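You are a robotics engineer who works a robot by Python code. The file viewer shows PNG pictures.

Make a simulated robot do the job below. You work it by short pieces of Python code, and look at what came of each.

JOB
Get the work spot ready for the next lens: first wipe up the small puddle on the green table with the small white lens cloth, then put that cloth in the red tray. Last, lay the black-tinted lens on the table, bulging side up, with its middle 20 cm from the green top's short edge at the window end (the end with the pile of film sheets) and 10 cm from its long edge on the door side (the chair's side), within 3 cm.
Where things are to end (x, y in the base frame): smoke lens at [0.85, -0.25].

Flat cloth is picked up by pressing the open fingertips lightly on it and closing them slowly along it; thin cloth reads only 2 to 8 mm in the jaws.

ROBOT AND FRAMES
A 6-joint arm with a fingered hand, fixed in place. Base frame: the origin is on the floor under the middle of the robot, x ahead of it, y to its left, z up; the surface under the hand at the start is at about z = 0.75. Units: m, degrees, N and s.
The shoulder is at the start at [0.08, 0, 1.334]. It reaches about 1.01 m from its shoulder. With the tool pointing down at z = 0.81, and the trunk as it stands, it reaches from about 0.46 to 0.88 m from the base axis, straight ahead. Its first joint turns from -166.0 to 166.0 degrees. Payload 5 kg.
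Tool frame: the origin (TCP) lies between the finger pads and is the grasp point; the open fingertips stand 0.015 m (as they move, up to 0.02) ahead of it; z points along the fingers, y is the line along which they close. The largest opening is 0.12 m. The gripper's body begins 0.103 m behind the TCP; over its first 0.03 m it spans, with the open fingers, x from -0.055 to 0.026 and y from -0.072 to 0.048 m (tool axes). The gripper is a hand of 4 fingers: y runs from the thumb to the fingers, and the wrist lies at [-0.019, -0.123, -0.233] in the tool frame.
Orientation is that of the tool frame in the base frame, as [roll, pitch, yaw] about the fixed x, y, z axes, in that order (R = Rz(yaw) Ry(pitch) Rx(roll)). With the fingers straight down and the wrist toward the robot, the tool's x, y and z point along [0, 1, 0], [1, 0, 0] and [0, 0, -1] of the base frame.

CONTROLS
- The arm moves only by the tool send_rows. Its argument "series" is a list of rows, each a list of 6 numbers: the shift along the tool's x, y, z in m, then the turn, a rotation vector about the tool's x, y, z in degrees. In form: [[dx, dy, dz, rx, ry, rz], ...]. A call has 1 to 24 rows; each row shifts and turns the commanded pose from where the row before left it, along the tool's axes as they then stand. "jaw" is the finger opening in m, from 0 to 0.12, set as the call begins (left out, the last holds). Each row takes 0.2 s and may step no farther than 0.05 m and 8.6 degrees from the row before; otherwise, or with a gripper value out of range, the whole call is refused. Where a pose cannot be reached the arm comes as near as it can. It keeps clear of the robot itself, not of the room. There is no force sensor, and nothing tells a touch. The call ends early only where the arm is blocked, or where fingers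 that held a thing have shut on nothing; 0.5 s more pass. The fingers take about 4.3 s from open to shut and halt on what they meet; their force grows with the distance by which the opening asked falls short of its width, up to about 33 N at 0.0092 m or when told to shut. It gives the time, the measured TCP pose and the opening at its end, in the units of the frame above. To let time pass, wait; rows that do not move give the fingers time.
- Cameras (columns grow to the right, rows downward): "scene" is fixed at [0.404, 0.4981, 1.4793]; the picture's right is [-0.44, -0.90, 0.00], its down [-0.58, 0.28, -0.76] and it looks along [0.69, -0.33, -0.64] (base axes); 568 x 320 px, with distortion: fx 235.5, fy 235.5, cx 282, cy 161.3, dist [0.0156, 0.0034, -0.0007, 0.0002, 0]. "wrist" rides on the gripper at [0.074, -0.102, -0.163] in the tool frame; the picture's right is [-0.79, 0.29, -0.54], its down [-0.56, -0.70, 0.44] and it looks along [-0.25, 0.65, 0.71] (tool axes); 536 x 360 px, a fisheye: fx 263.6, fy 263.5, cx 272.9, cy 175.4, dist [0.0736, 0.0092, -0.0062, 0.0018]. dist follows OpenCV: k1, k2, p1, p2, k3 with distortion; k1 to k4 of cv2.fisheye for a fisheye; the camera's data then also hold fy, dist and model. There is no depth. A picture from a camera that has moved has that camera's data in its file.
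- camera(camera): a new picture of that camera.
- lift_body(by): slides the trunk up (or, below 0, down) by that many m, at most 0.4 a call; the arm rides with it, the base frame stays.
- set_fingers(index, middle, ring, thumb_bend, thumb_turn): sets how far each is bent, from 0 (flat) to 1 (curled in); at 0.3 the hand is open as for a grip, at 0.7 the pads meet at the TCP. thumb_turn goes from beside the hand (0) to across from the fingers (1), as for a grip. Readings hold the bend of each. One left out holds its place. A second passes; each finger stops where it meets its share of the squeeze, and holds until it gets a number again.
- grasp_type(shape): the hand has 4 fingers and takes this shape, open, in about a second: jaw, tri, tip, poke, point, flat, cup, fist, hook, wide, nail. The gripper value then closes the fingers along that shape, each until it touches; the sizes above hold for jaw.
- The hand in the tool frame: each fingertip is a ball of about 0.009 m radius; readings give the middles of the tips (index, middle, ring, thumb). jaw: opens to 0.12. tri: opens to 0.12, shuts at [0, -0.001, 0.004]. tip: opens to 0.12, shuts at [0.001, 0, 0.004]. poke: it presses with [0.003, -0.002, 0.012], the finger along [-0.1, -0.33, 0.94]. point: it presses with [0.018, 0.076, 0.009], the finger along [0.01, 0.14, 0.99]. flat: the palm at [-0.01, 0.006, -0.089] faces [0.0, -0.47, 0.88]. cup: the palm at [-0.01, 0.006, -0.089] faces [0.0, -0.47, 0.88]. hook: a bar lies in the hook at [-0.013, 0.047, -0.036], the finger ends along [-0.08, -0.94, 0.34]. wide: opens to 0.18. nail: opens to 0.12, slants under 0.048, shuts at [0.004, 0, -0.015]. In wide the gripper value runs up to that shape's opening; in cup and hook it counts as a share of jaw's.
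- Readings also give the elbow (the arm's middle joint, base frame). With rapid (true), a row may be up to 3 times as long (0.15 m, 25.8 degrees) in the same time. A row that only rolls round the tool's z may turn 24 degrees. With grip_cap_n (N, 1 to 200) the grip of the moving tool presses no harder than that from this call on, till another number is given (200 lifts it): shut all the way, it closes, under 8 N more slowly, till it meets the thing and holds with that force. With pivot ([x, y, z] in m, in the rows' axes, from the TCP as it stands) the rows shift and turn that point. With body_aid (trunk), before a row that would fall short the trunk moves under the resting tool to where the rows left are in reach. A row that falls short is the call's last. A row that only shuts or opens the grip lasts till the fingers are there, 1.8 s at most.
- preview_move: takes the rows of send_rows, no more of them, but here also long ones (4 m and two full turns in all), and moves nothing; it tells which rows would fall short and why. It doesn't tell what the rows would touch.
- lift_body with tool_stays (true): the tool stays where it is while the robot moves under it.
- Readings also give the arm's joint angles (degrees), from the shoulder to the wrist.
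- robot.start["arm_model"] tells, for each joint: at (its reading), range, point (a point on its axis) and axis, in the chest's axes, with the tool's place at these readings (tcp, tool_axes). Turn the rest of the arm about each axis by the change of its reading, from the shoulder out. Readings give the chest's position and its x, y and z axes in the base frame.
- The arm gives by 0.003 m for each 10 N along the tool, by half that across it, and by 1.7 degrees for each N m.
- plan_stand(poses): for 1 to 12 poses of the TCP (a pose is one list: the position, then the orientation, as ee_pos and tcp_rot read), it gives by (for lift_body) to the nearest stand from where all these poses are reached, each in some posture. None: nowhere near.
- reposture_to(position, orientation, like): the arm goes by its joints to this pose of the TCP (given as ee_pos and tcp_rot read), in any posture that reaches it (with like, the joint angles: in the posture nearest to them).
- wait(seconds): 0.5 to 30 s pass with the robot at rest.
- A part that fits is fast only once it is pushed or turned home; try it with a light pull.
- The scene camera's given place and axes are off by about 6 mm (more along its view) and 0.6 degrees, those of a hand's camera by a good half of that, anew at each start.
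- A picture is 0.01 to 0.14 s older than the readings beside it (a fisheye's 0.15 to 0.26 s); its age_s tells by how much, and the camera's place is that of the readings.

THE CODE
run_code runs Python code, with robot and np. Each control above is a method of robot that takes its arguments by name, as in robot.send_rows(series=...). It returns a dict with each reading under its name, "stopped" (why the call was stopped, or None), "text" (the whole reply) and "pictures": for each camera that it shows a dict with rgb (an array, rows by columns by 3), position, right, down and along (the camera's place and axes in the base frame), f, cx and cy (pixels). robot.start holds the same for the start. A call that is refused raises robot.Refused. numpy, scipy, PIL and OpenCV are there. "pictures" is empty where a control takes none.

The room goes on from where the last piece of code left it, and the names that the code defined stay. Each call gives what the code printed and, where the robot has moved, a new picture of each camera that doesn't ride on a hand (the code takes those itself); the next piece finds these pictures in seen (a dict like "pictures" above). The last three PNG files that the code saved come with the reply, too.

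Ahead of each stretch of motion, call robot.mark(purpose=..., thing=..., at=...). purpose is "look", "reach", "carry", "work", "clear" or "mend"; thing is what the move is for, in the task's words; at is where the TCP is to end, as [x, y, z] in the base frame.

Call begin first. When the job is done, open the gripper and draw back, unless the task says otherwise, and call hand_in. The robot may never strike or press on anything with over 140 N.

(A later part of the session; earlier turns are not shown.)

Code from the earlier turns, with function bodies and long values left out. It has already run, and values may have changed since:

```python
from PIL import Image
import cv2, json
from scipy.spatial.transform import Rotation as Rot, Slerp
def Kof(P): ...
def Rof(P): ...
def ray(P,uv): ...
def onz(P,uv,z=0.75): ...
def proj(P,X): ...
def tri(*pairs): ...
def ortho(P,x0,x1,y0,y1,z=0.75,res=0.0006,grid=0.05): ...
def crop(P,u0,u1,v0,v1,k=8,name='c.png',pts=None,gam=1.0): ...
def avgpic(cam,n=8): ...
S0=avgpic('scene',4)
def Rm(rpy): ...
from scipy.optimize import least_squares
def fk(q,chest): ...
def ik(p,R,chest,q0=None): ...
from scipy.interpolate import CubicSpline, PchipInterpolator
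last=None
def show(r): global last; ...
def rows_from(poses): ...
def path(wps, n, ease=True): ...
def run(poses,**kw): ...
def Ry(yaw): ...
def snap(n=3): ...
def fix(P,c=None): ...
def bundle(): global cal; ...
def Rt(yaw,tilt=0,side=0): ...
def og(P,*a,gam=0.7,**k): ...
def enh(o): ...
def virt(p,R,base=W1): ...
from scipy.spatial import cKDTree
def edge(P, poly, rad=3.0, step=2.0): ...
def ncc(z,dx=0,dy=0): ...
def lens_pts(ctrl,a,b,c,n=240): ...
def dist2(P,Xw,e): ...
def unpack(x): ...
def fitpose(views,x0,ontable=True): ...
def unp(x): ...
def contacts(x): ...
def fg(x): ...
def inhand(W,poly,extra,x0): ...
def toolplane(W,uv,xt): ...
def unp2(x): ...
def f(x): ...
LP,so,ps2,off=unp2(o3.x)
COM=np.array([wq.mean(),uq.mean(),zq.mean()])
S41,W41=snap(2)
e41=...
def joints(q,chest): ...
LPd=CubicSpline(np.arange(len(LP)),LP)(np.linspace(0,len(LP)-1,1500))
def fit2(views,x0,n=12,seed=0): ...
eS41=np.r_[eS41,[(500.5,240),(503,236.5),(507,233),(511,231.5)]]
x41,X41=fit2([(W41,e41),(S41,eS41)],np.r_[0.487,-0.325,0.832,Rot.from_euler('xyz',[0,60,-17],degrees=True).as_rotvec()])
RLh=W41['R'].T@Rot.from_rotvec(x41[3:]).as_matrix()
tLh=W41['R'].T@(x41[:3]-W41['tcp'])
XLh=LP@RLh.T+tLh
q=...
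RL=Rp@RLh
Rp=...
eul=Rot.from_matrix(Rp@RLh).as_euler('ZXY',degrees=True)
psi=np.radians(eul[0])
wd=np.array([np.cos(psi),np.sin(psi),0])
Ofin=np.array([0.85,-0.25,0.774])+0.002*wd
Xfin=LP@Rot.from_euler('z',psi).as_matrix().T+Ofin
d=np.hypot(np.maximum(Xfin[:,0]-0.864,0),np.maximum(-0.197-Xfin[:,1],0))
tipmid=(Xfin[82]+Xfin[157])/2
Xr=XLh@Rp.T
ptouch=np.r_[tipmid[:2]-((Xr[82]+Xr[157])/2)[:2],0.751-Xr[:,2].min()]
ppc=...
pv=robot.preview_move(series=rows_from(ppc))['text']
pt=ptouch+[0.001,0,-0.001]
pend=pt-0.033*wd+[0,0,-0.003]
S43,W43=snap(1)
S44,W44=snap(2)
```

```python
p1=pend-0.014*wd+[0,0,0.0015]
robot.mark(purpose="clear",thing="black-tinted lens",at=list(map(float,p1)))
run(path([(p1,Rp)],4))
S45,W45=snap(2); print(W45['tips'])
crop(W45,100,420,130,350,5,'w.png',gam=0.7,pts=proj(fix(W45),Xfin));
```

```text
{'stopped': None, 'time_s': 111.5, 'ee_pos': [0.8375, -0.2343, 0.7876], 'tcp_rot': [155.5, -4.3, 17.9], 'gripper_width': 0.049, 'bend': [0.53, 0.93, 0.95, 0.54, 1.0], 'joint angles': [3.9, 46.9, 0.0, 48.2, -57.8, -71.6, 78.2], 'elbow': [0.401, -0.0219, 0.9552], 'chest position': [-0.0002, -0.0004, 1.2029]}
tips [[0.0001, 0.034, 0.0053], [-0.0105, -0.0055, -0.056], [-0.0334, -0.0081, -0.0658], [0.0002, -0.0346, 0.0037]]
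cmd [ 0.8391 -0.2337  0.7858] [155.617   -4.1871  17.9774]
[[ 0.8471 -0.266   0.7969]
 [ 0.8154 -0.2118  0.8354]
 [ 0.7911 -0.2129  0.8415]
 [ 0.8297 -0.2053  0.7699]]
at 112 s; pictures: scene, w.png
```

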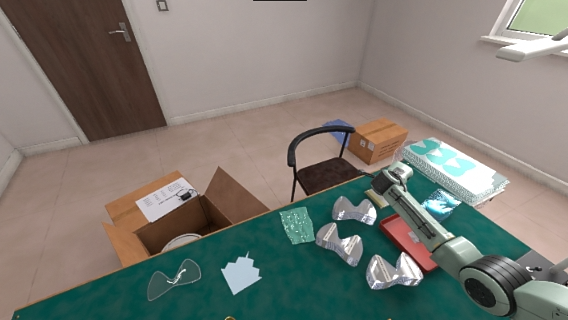

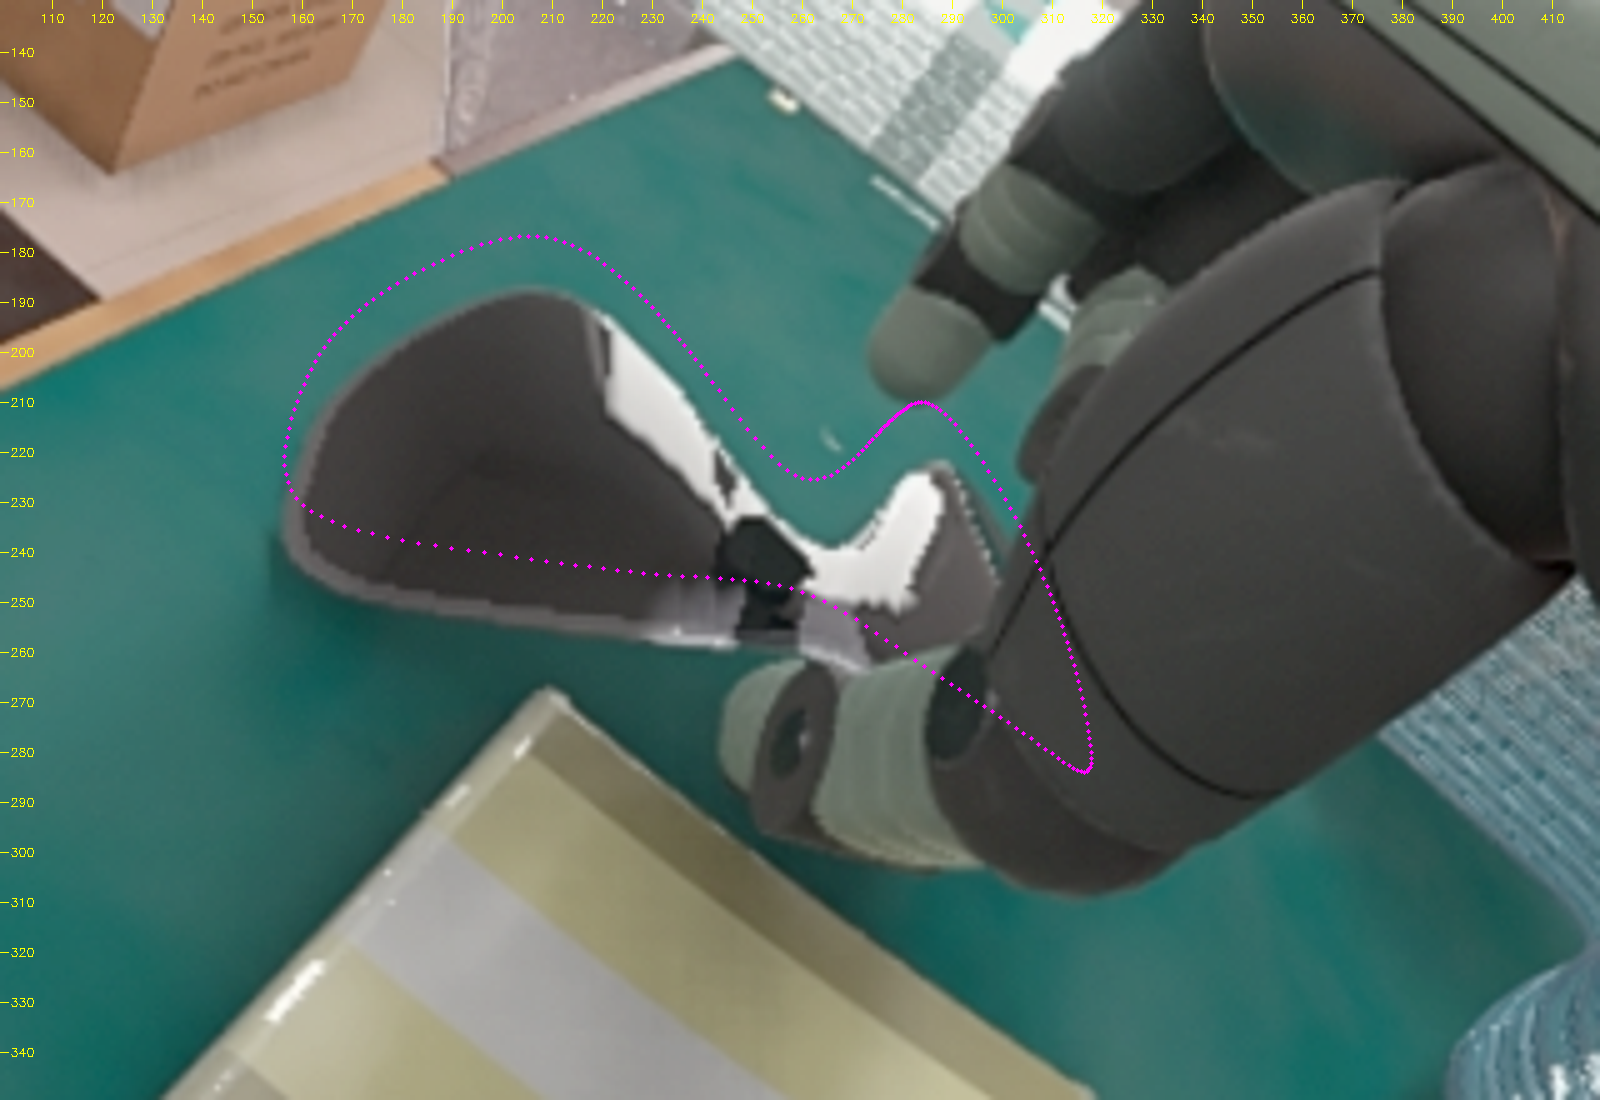

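```python
S46,W46=snap(3)
e46=edge(W46,[(247,259.5),(225,258),(200,254.5),(175,250.5),(161,245),(156,235),(159,220),(169,205),(186,193),(203,187),(214,189),(227,199),(240,216),(251,231),(262,238.5),(271,236),(279,227),(286,222)])
x46,X46=fitpose([(W46,e46)],np.r_[0.846,-0.242,0.774,0,0,psi],True)
R46=Rot.from_rotvec(x46[3:]); print(R46.as_euler('ZXY',degrees=True),'ends',X46[:120,2].min(),X46[120:,2].min())
print('COM',R46.apply(COM)+x46[:3],'bbox mid',R46.apply([0.0072,0,-0.011])+x46[:3])
print('brow',X46[0],'thumb',W46['tips'][3],np.linalg.norm(X46-W46['tips'][3],axis=1).min())
d=np.hypot(np.maximum(X46[:,0]-0.862,0),np.maximum(-0.196-X46[:,1],0)); print('gap to packet',d.min(),X46[d.argmin()])
crop(W46,100,420,130,350,5,'w.png',gam=0.7,pts=proj(fix(W46),X46));
```

```text
pose [ 0.8434 -0.2435  0.7715] [  0.       0.8351 -64.4107] rms 0.31857472370494233
[-64.4107   0.       0.8351] ends 0.7487417866783695 0.7487417850307548
COM [ 0.8436 -0.2441  0.7633] bbox mid [ 0.8464 -0.2499  0.7604]
brow [ 0.8314 -0.2186  0.7706] thumb [ 0.8297 -0.2053  0.7699] 0.01224621202321396
gap to packet 0.0011411186915525244 [ 0.8625 -0.197   0.7651]
at 112 s; pictures: w.png
```

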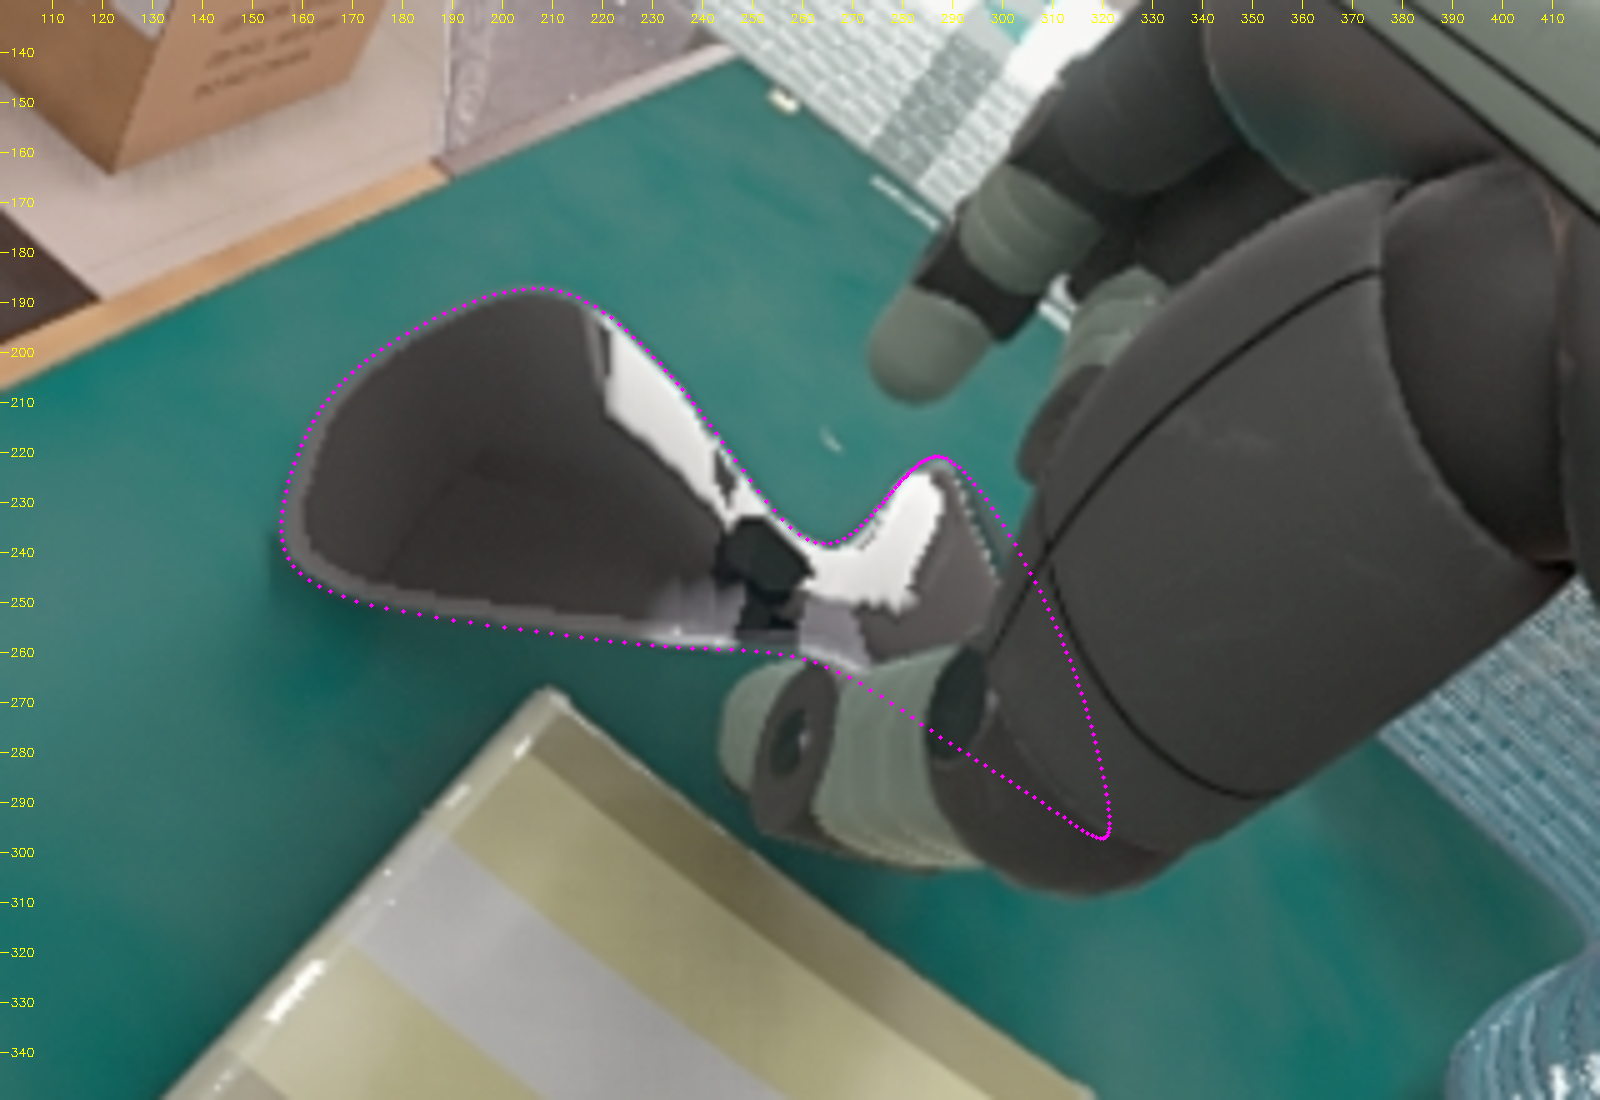

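```python
robot.mark(purpose="clear",thing="black-tinted lens",at=[0.70,-0.21,0.94])
run(path([(p1-0.012*wd+[0,0,0.035],Rp)],4,ease=False))
pp=path([([0.785,-0.215,0.885],Rt(38,-18)),([0.70,-0.21,0.94],Rt(72,-8))],12)
pv=robot.preview_move(series=rows_from(pp))['text']; print(pv)
if 'every row' in pv: run(pp,jaw=0.12)
S47,W47=snap(4)
crop(W47,0,536,0,360,3,'w.png',gam=0.8)
a=crop(S0,270,568,130,320,4,'c2.png',gam=0.8); b=crop(S47,270,568,130,320,4,'c2.png',gam=0.8)
Image.fromarray(np.vstack([a,b])).save('c2.png')
Image.fromarray(np.hstack([og(P,0.72,0.98,-0.47,-0.08,z=0.762,res=0.0005,grid=0.05) for P in (S47,W47)])).save('o.png')
```

```text
{'stopped': None, 'time_s': 112.8, 'ee_pos': [0.8346, -0.2233, 0.8207], 'tcp_rot': [155.6, -4.2, 17.9], 'gripper_width': 0.0495, 'bend': [0.53, 0.93, 0.95, 0.54, 1.0], 'joint angles': [3.0, 46.2, 0.0, 55.5, -56.5, -76.0, 73.0], 'elbow': [0.4002, -0.0177, 0.9485], 'chest position': [-0.0002, -0.0004, 1.2029]}
tips [[0.0001, 0.034, 0.0053], [-0.0105, -0.0055, -0.056], [-0.0334, -0.0081, -0.0658], [0.0002, -0.0346, 0.0037]]
cmd [ 0.8337 -0.2229  0.8208] [155.617   -4.1871  17.9774]
every row is in reach
fingertips at the last pose, as now bent (base frame): [[0.732, -0.22, 0.94], [0.684, -0.216, 0.995], [0.673, -0.236, 1.005], [0.667, -0.199, 0.932]]
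{'stopped': None, 'time_s': 115.7, 'ee_pos': [0.6987, -0.2096, 0.9419], 'tcp_rot': [171.7, 0.1, 72.1], 'gripper_width': 0.1102, 'bend': [0.31, 0.93, 0.95, 0.34, 0.98], 'joint angles': [21.2, 36.3, 0.0, 108.6, 2.3, -99.6, -2.0], 'elbow': [0.3341, -0.0967, 0.8977], 'chest position': [-0.0002, -0.0003, 1.2029]}
tips [[-0.0003, 0.0653, 0.0035], [-0.0106, -0.0047, -0.0556], [-0.0334, -0.0081, -0.0658], [0.0001, -0.0698, 0.0017]]
cmd [ 0.7  -0.21  0.94] [172.   0.  72.]
at 116 s; pictures: scene, w.png, c2.png, o.png
```

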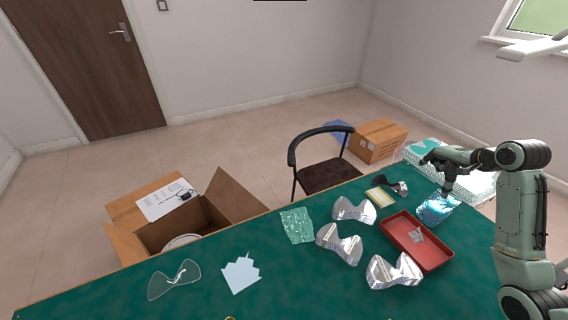

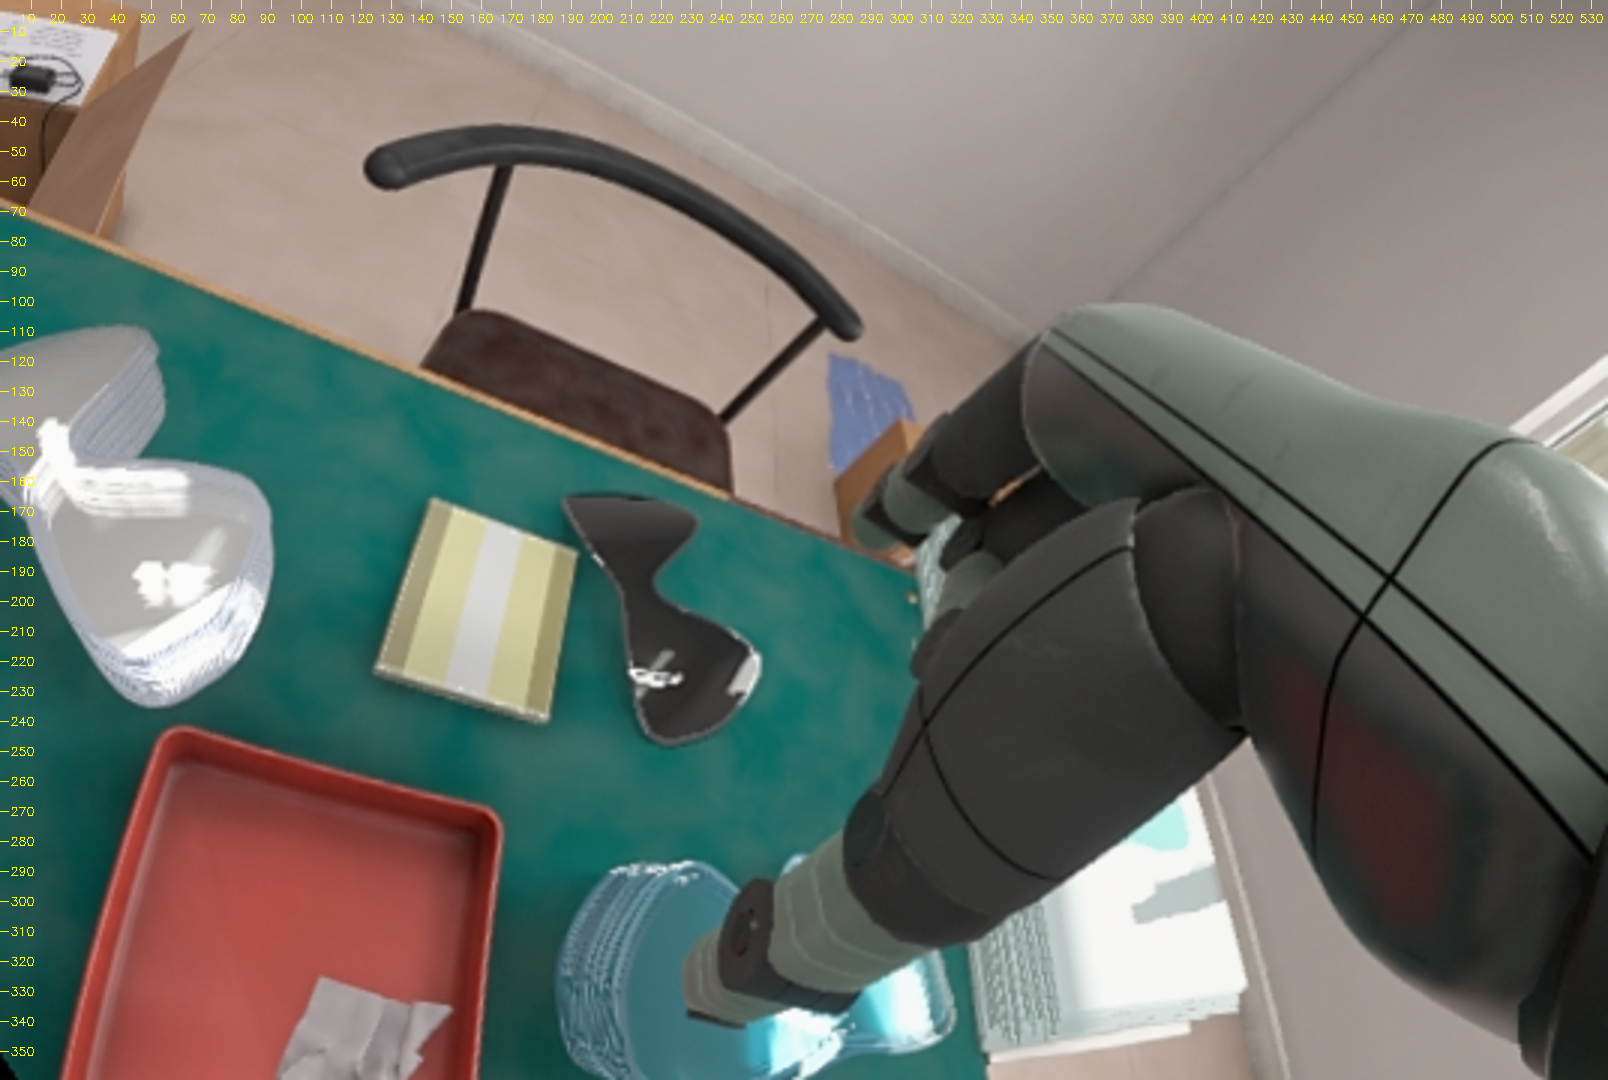

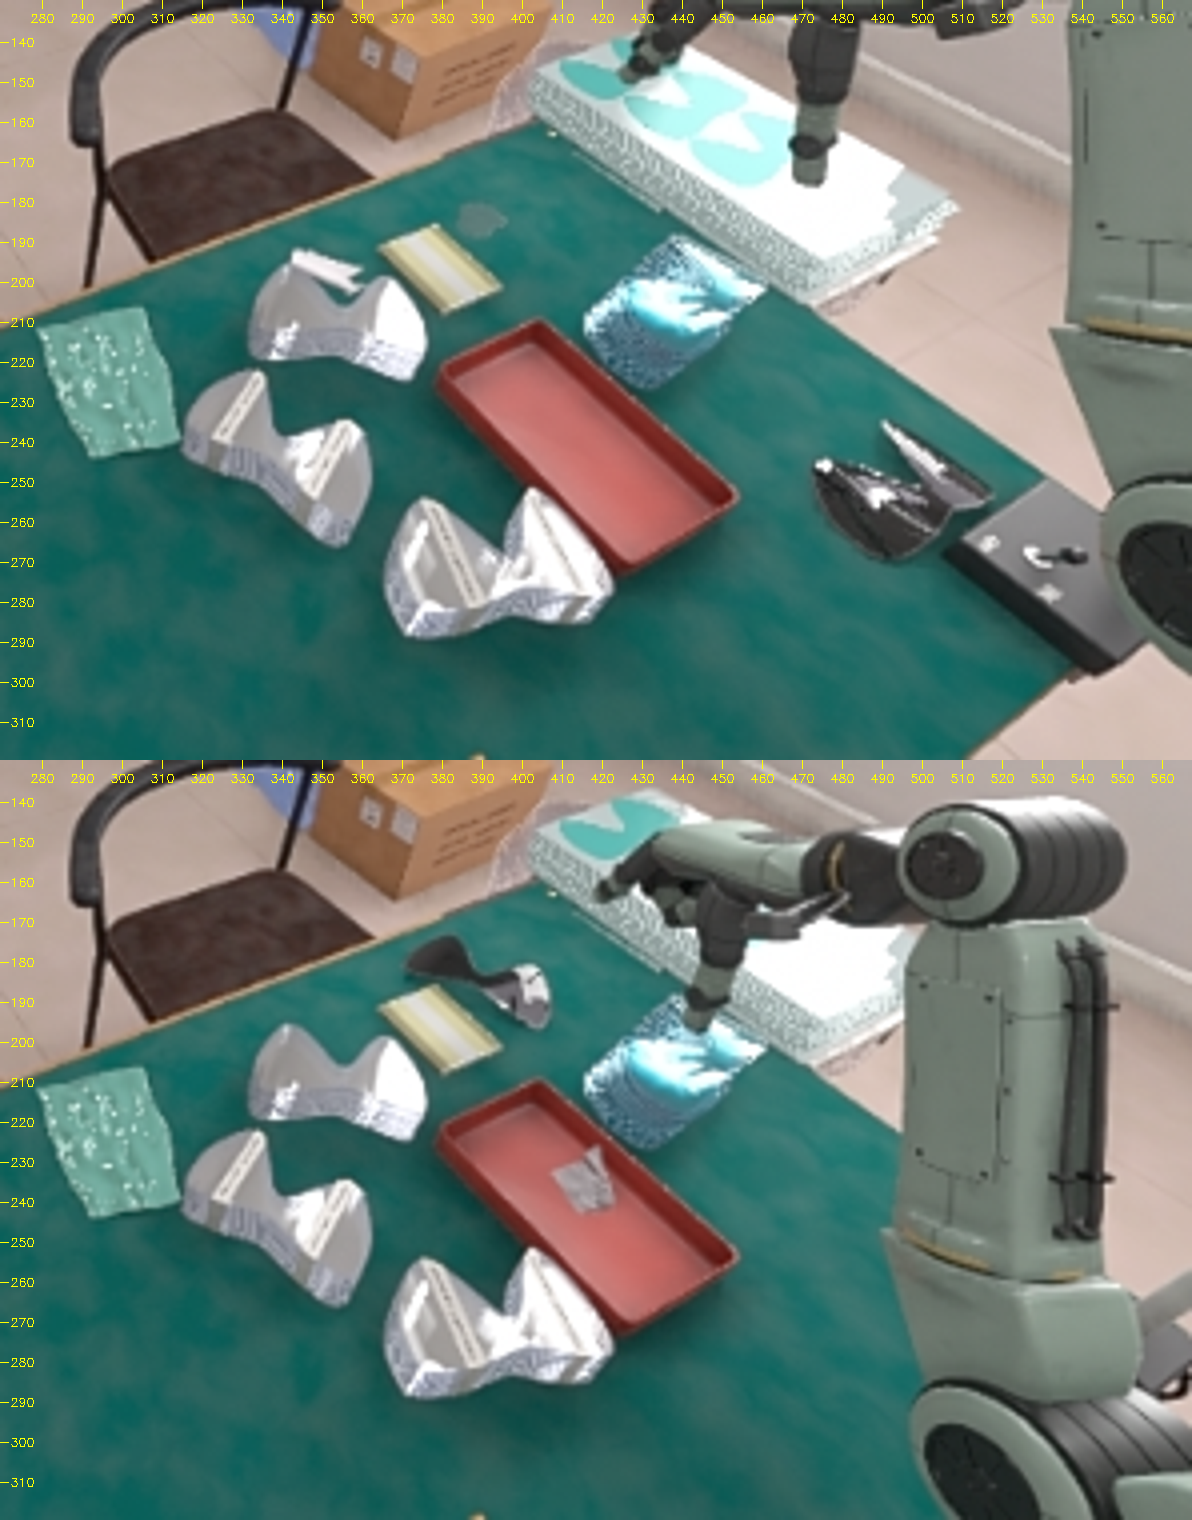

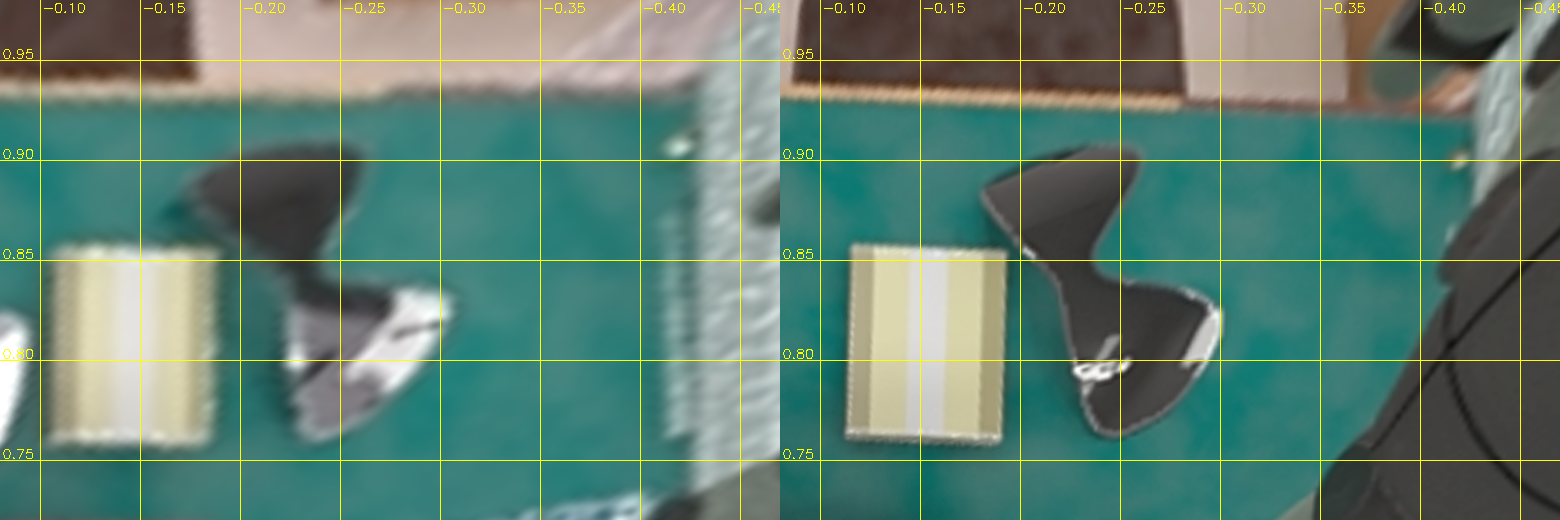

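```python
e47=edge(W47,[(187,167),(192,178),(200,188),(206,199),(208.5,218),(211,237),(219,247),(234,245),(248,233),(253,221),(247,211),(232,205),(220,198),(218,191),(227,181),(231.5,173)],2.5,1.5)
x47,X47=fitpose([(W47,e47)],np.r_[0.839,-0.239,0.774,0,0,psi],True)
R47=Rot.from_rotvec(x47[3:]); print('COM',R47.apply(COM)+x47[:3],'bbox mid',R47.apply([0.0072,0,-0.011])+x47[:3])
print('long edge',onz(fix(W47),edge(W47,[(200,149.5),(220,158),(238,165.5)]),0.75).mean(0),'short edge',onz(fix(W47),[(328.5,356)],0.75))
crop(W47,150,290,130,270,8,'c1.png',pts=proj(fix(W47),X47),gam=0.8);
```

```text
pose [ 0.8401 -0.2366  0.7756] [  1.5138  -0.4544 -62.8696] rms 0.4234396101520924
COM [ 0.8406 -0.2372  0.7673] bbox mid [ 0.8436 -0.243   0.7646]
long edge [ 0.9366 -0.2364  0.75  ] short edge [[ 0.6099 -0.4389  0.75  ]]
at 116 s; pictures: c1.png
```

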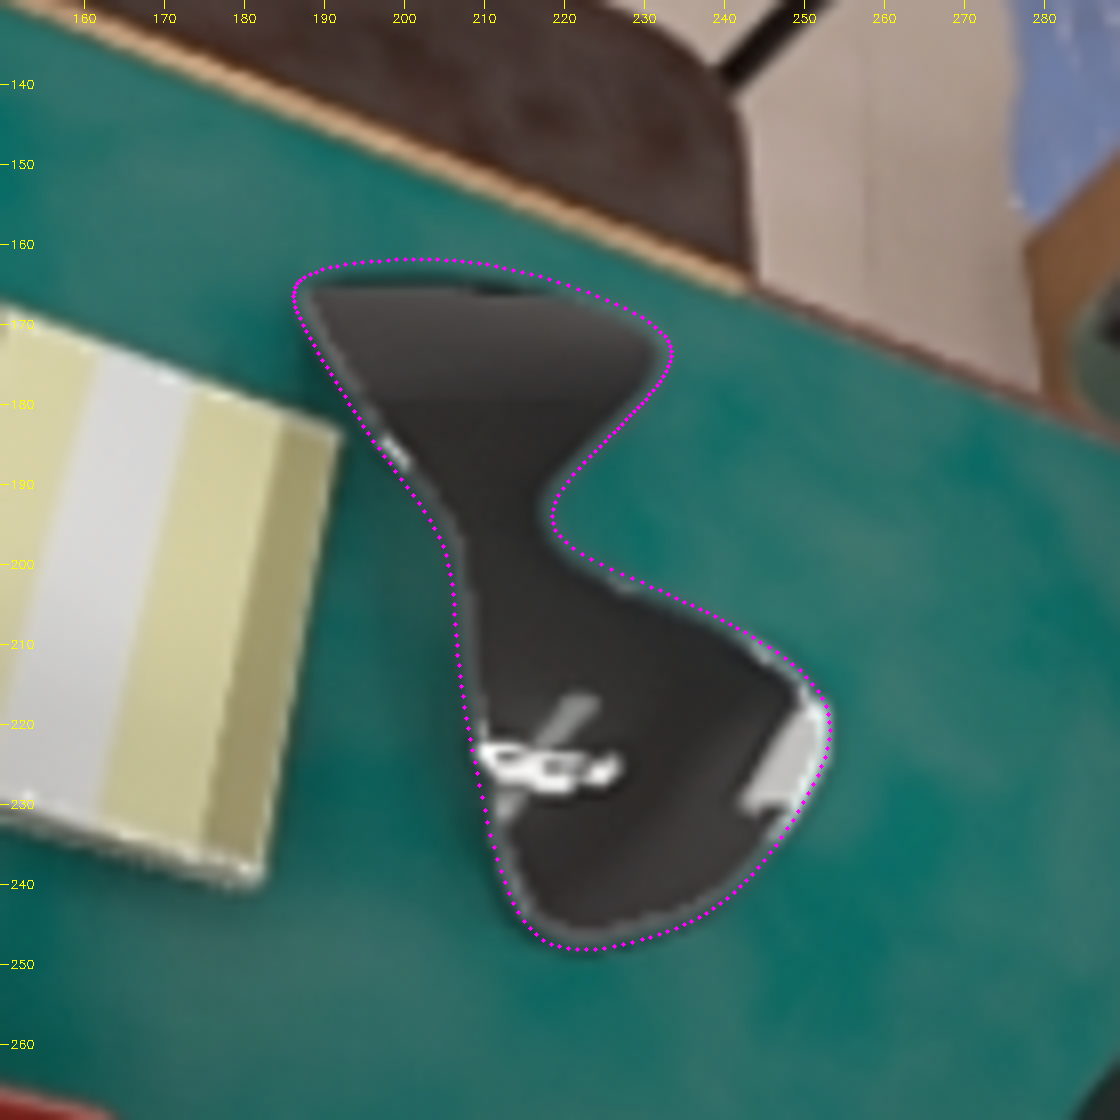

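Request:
hand_in()

```text
Handed in.
```

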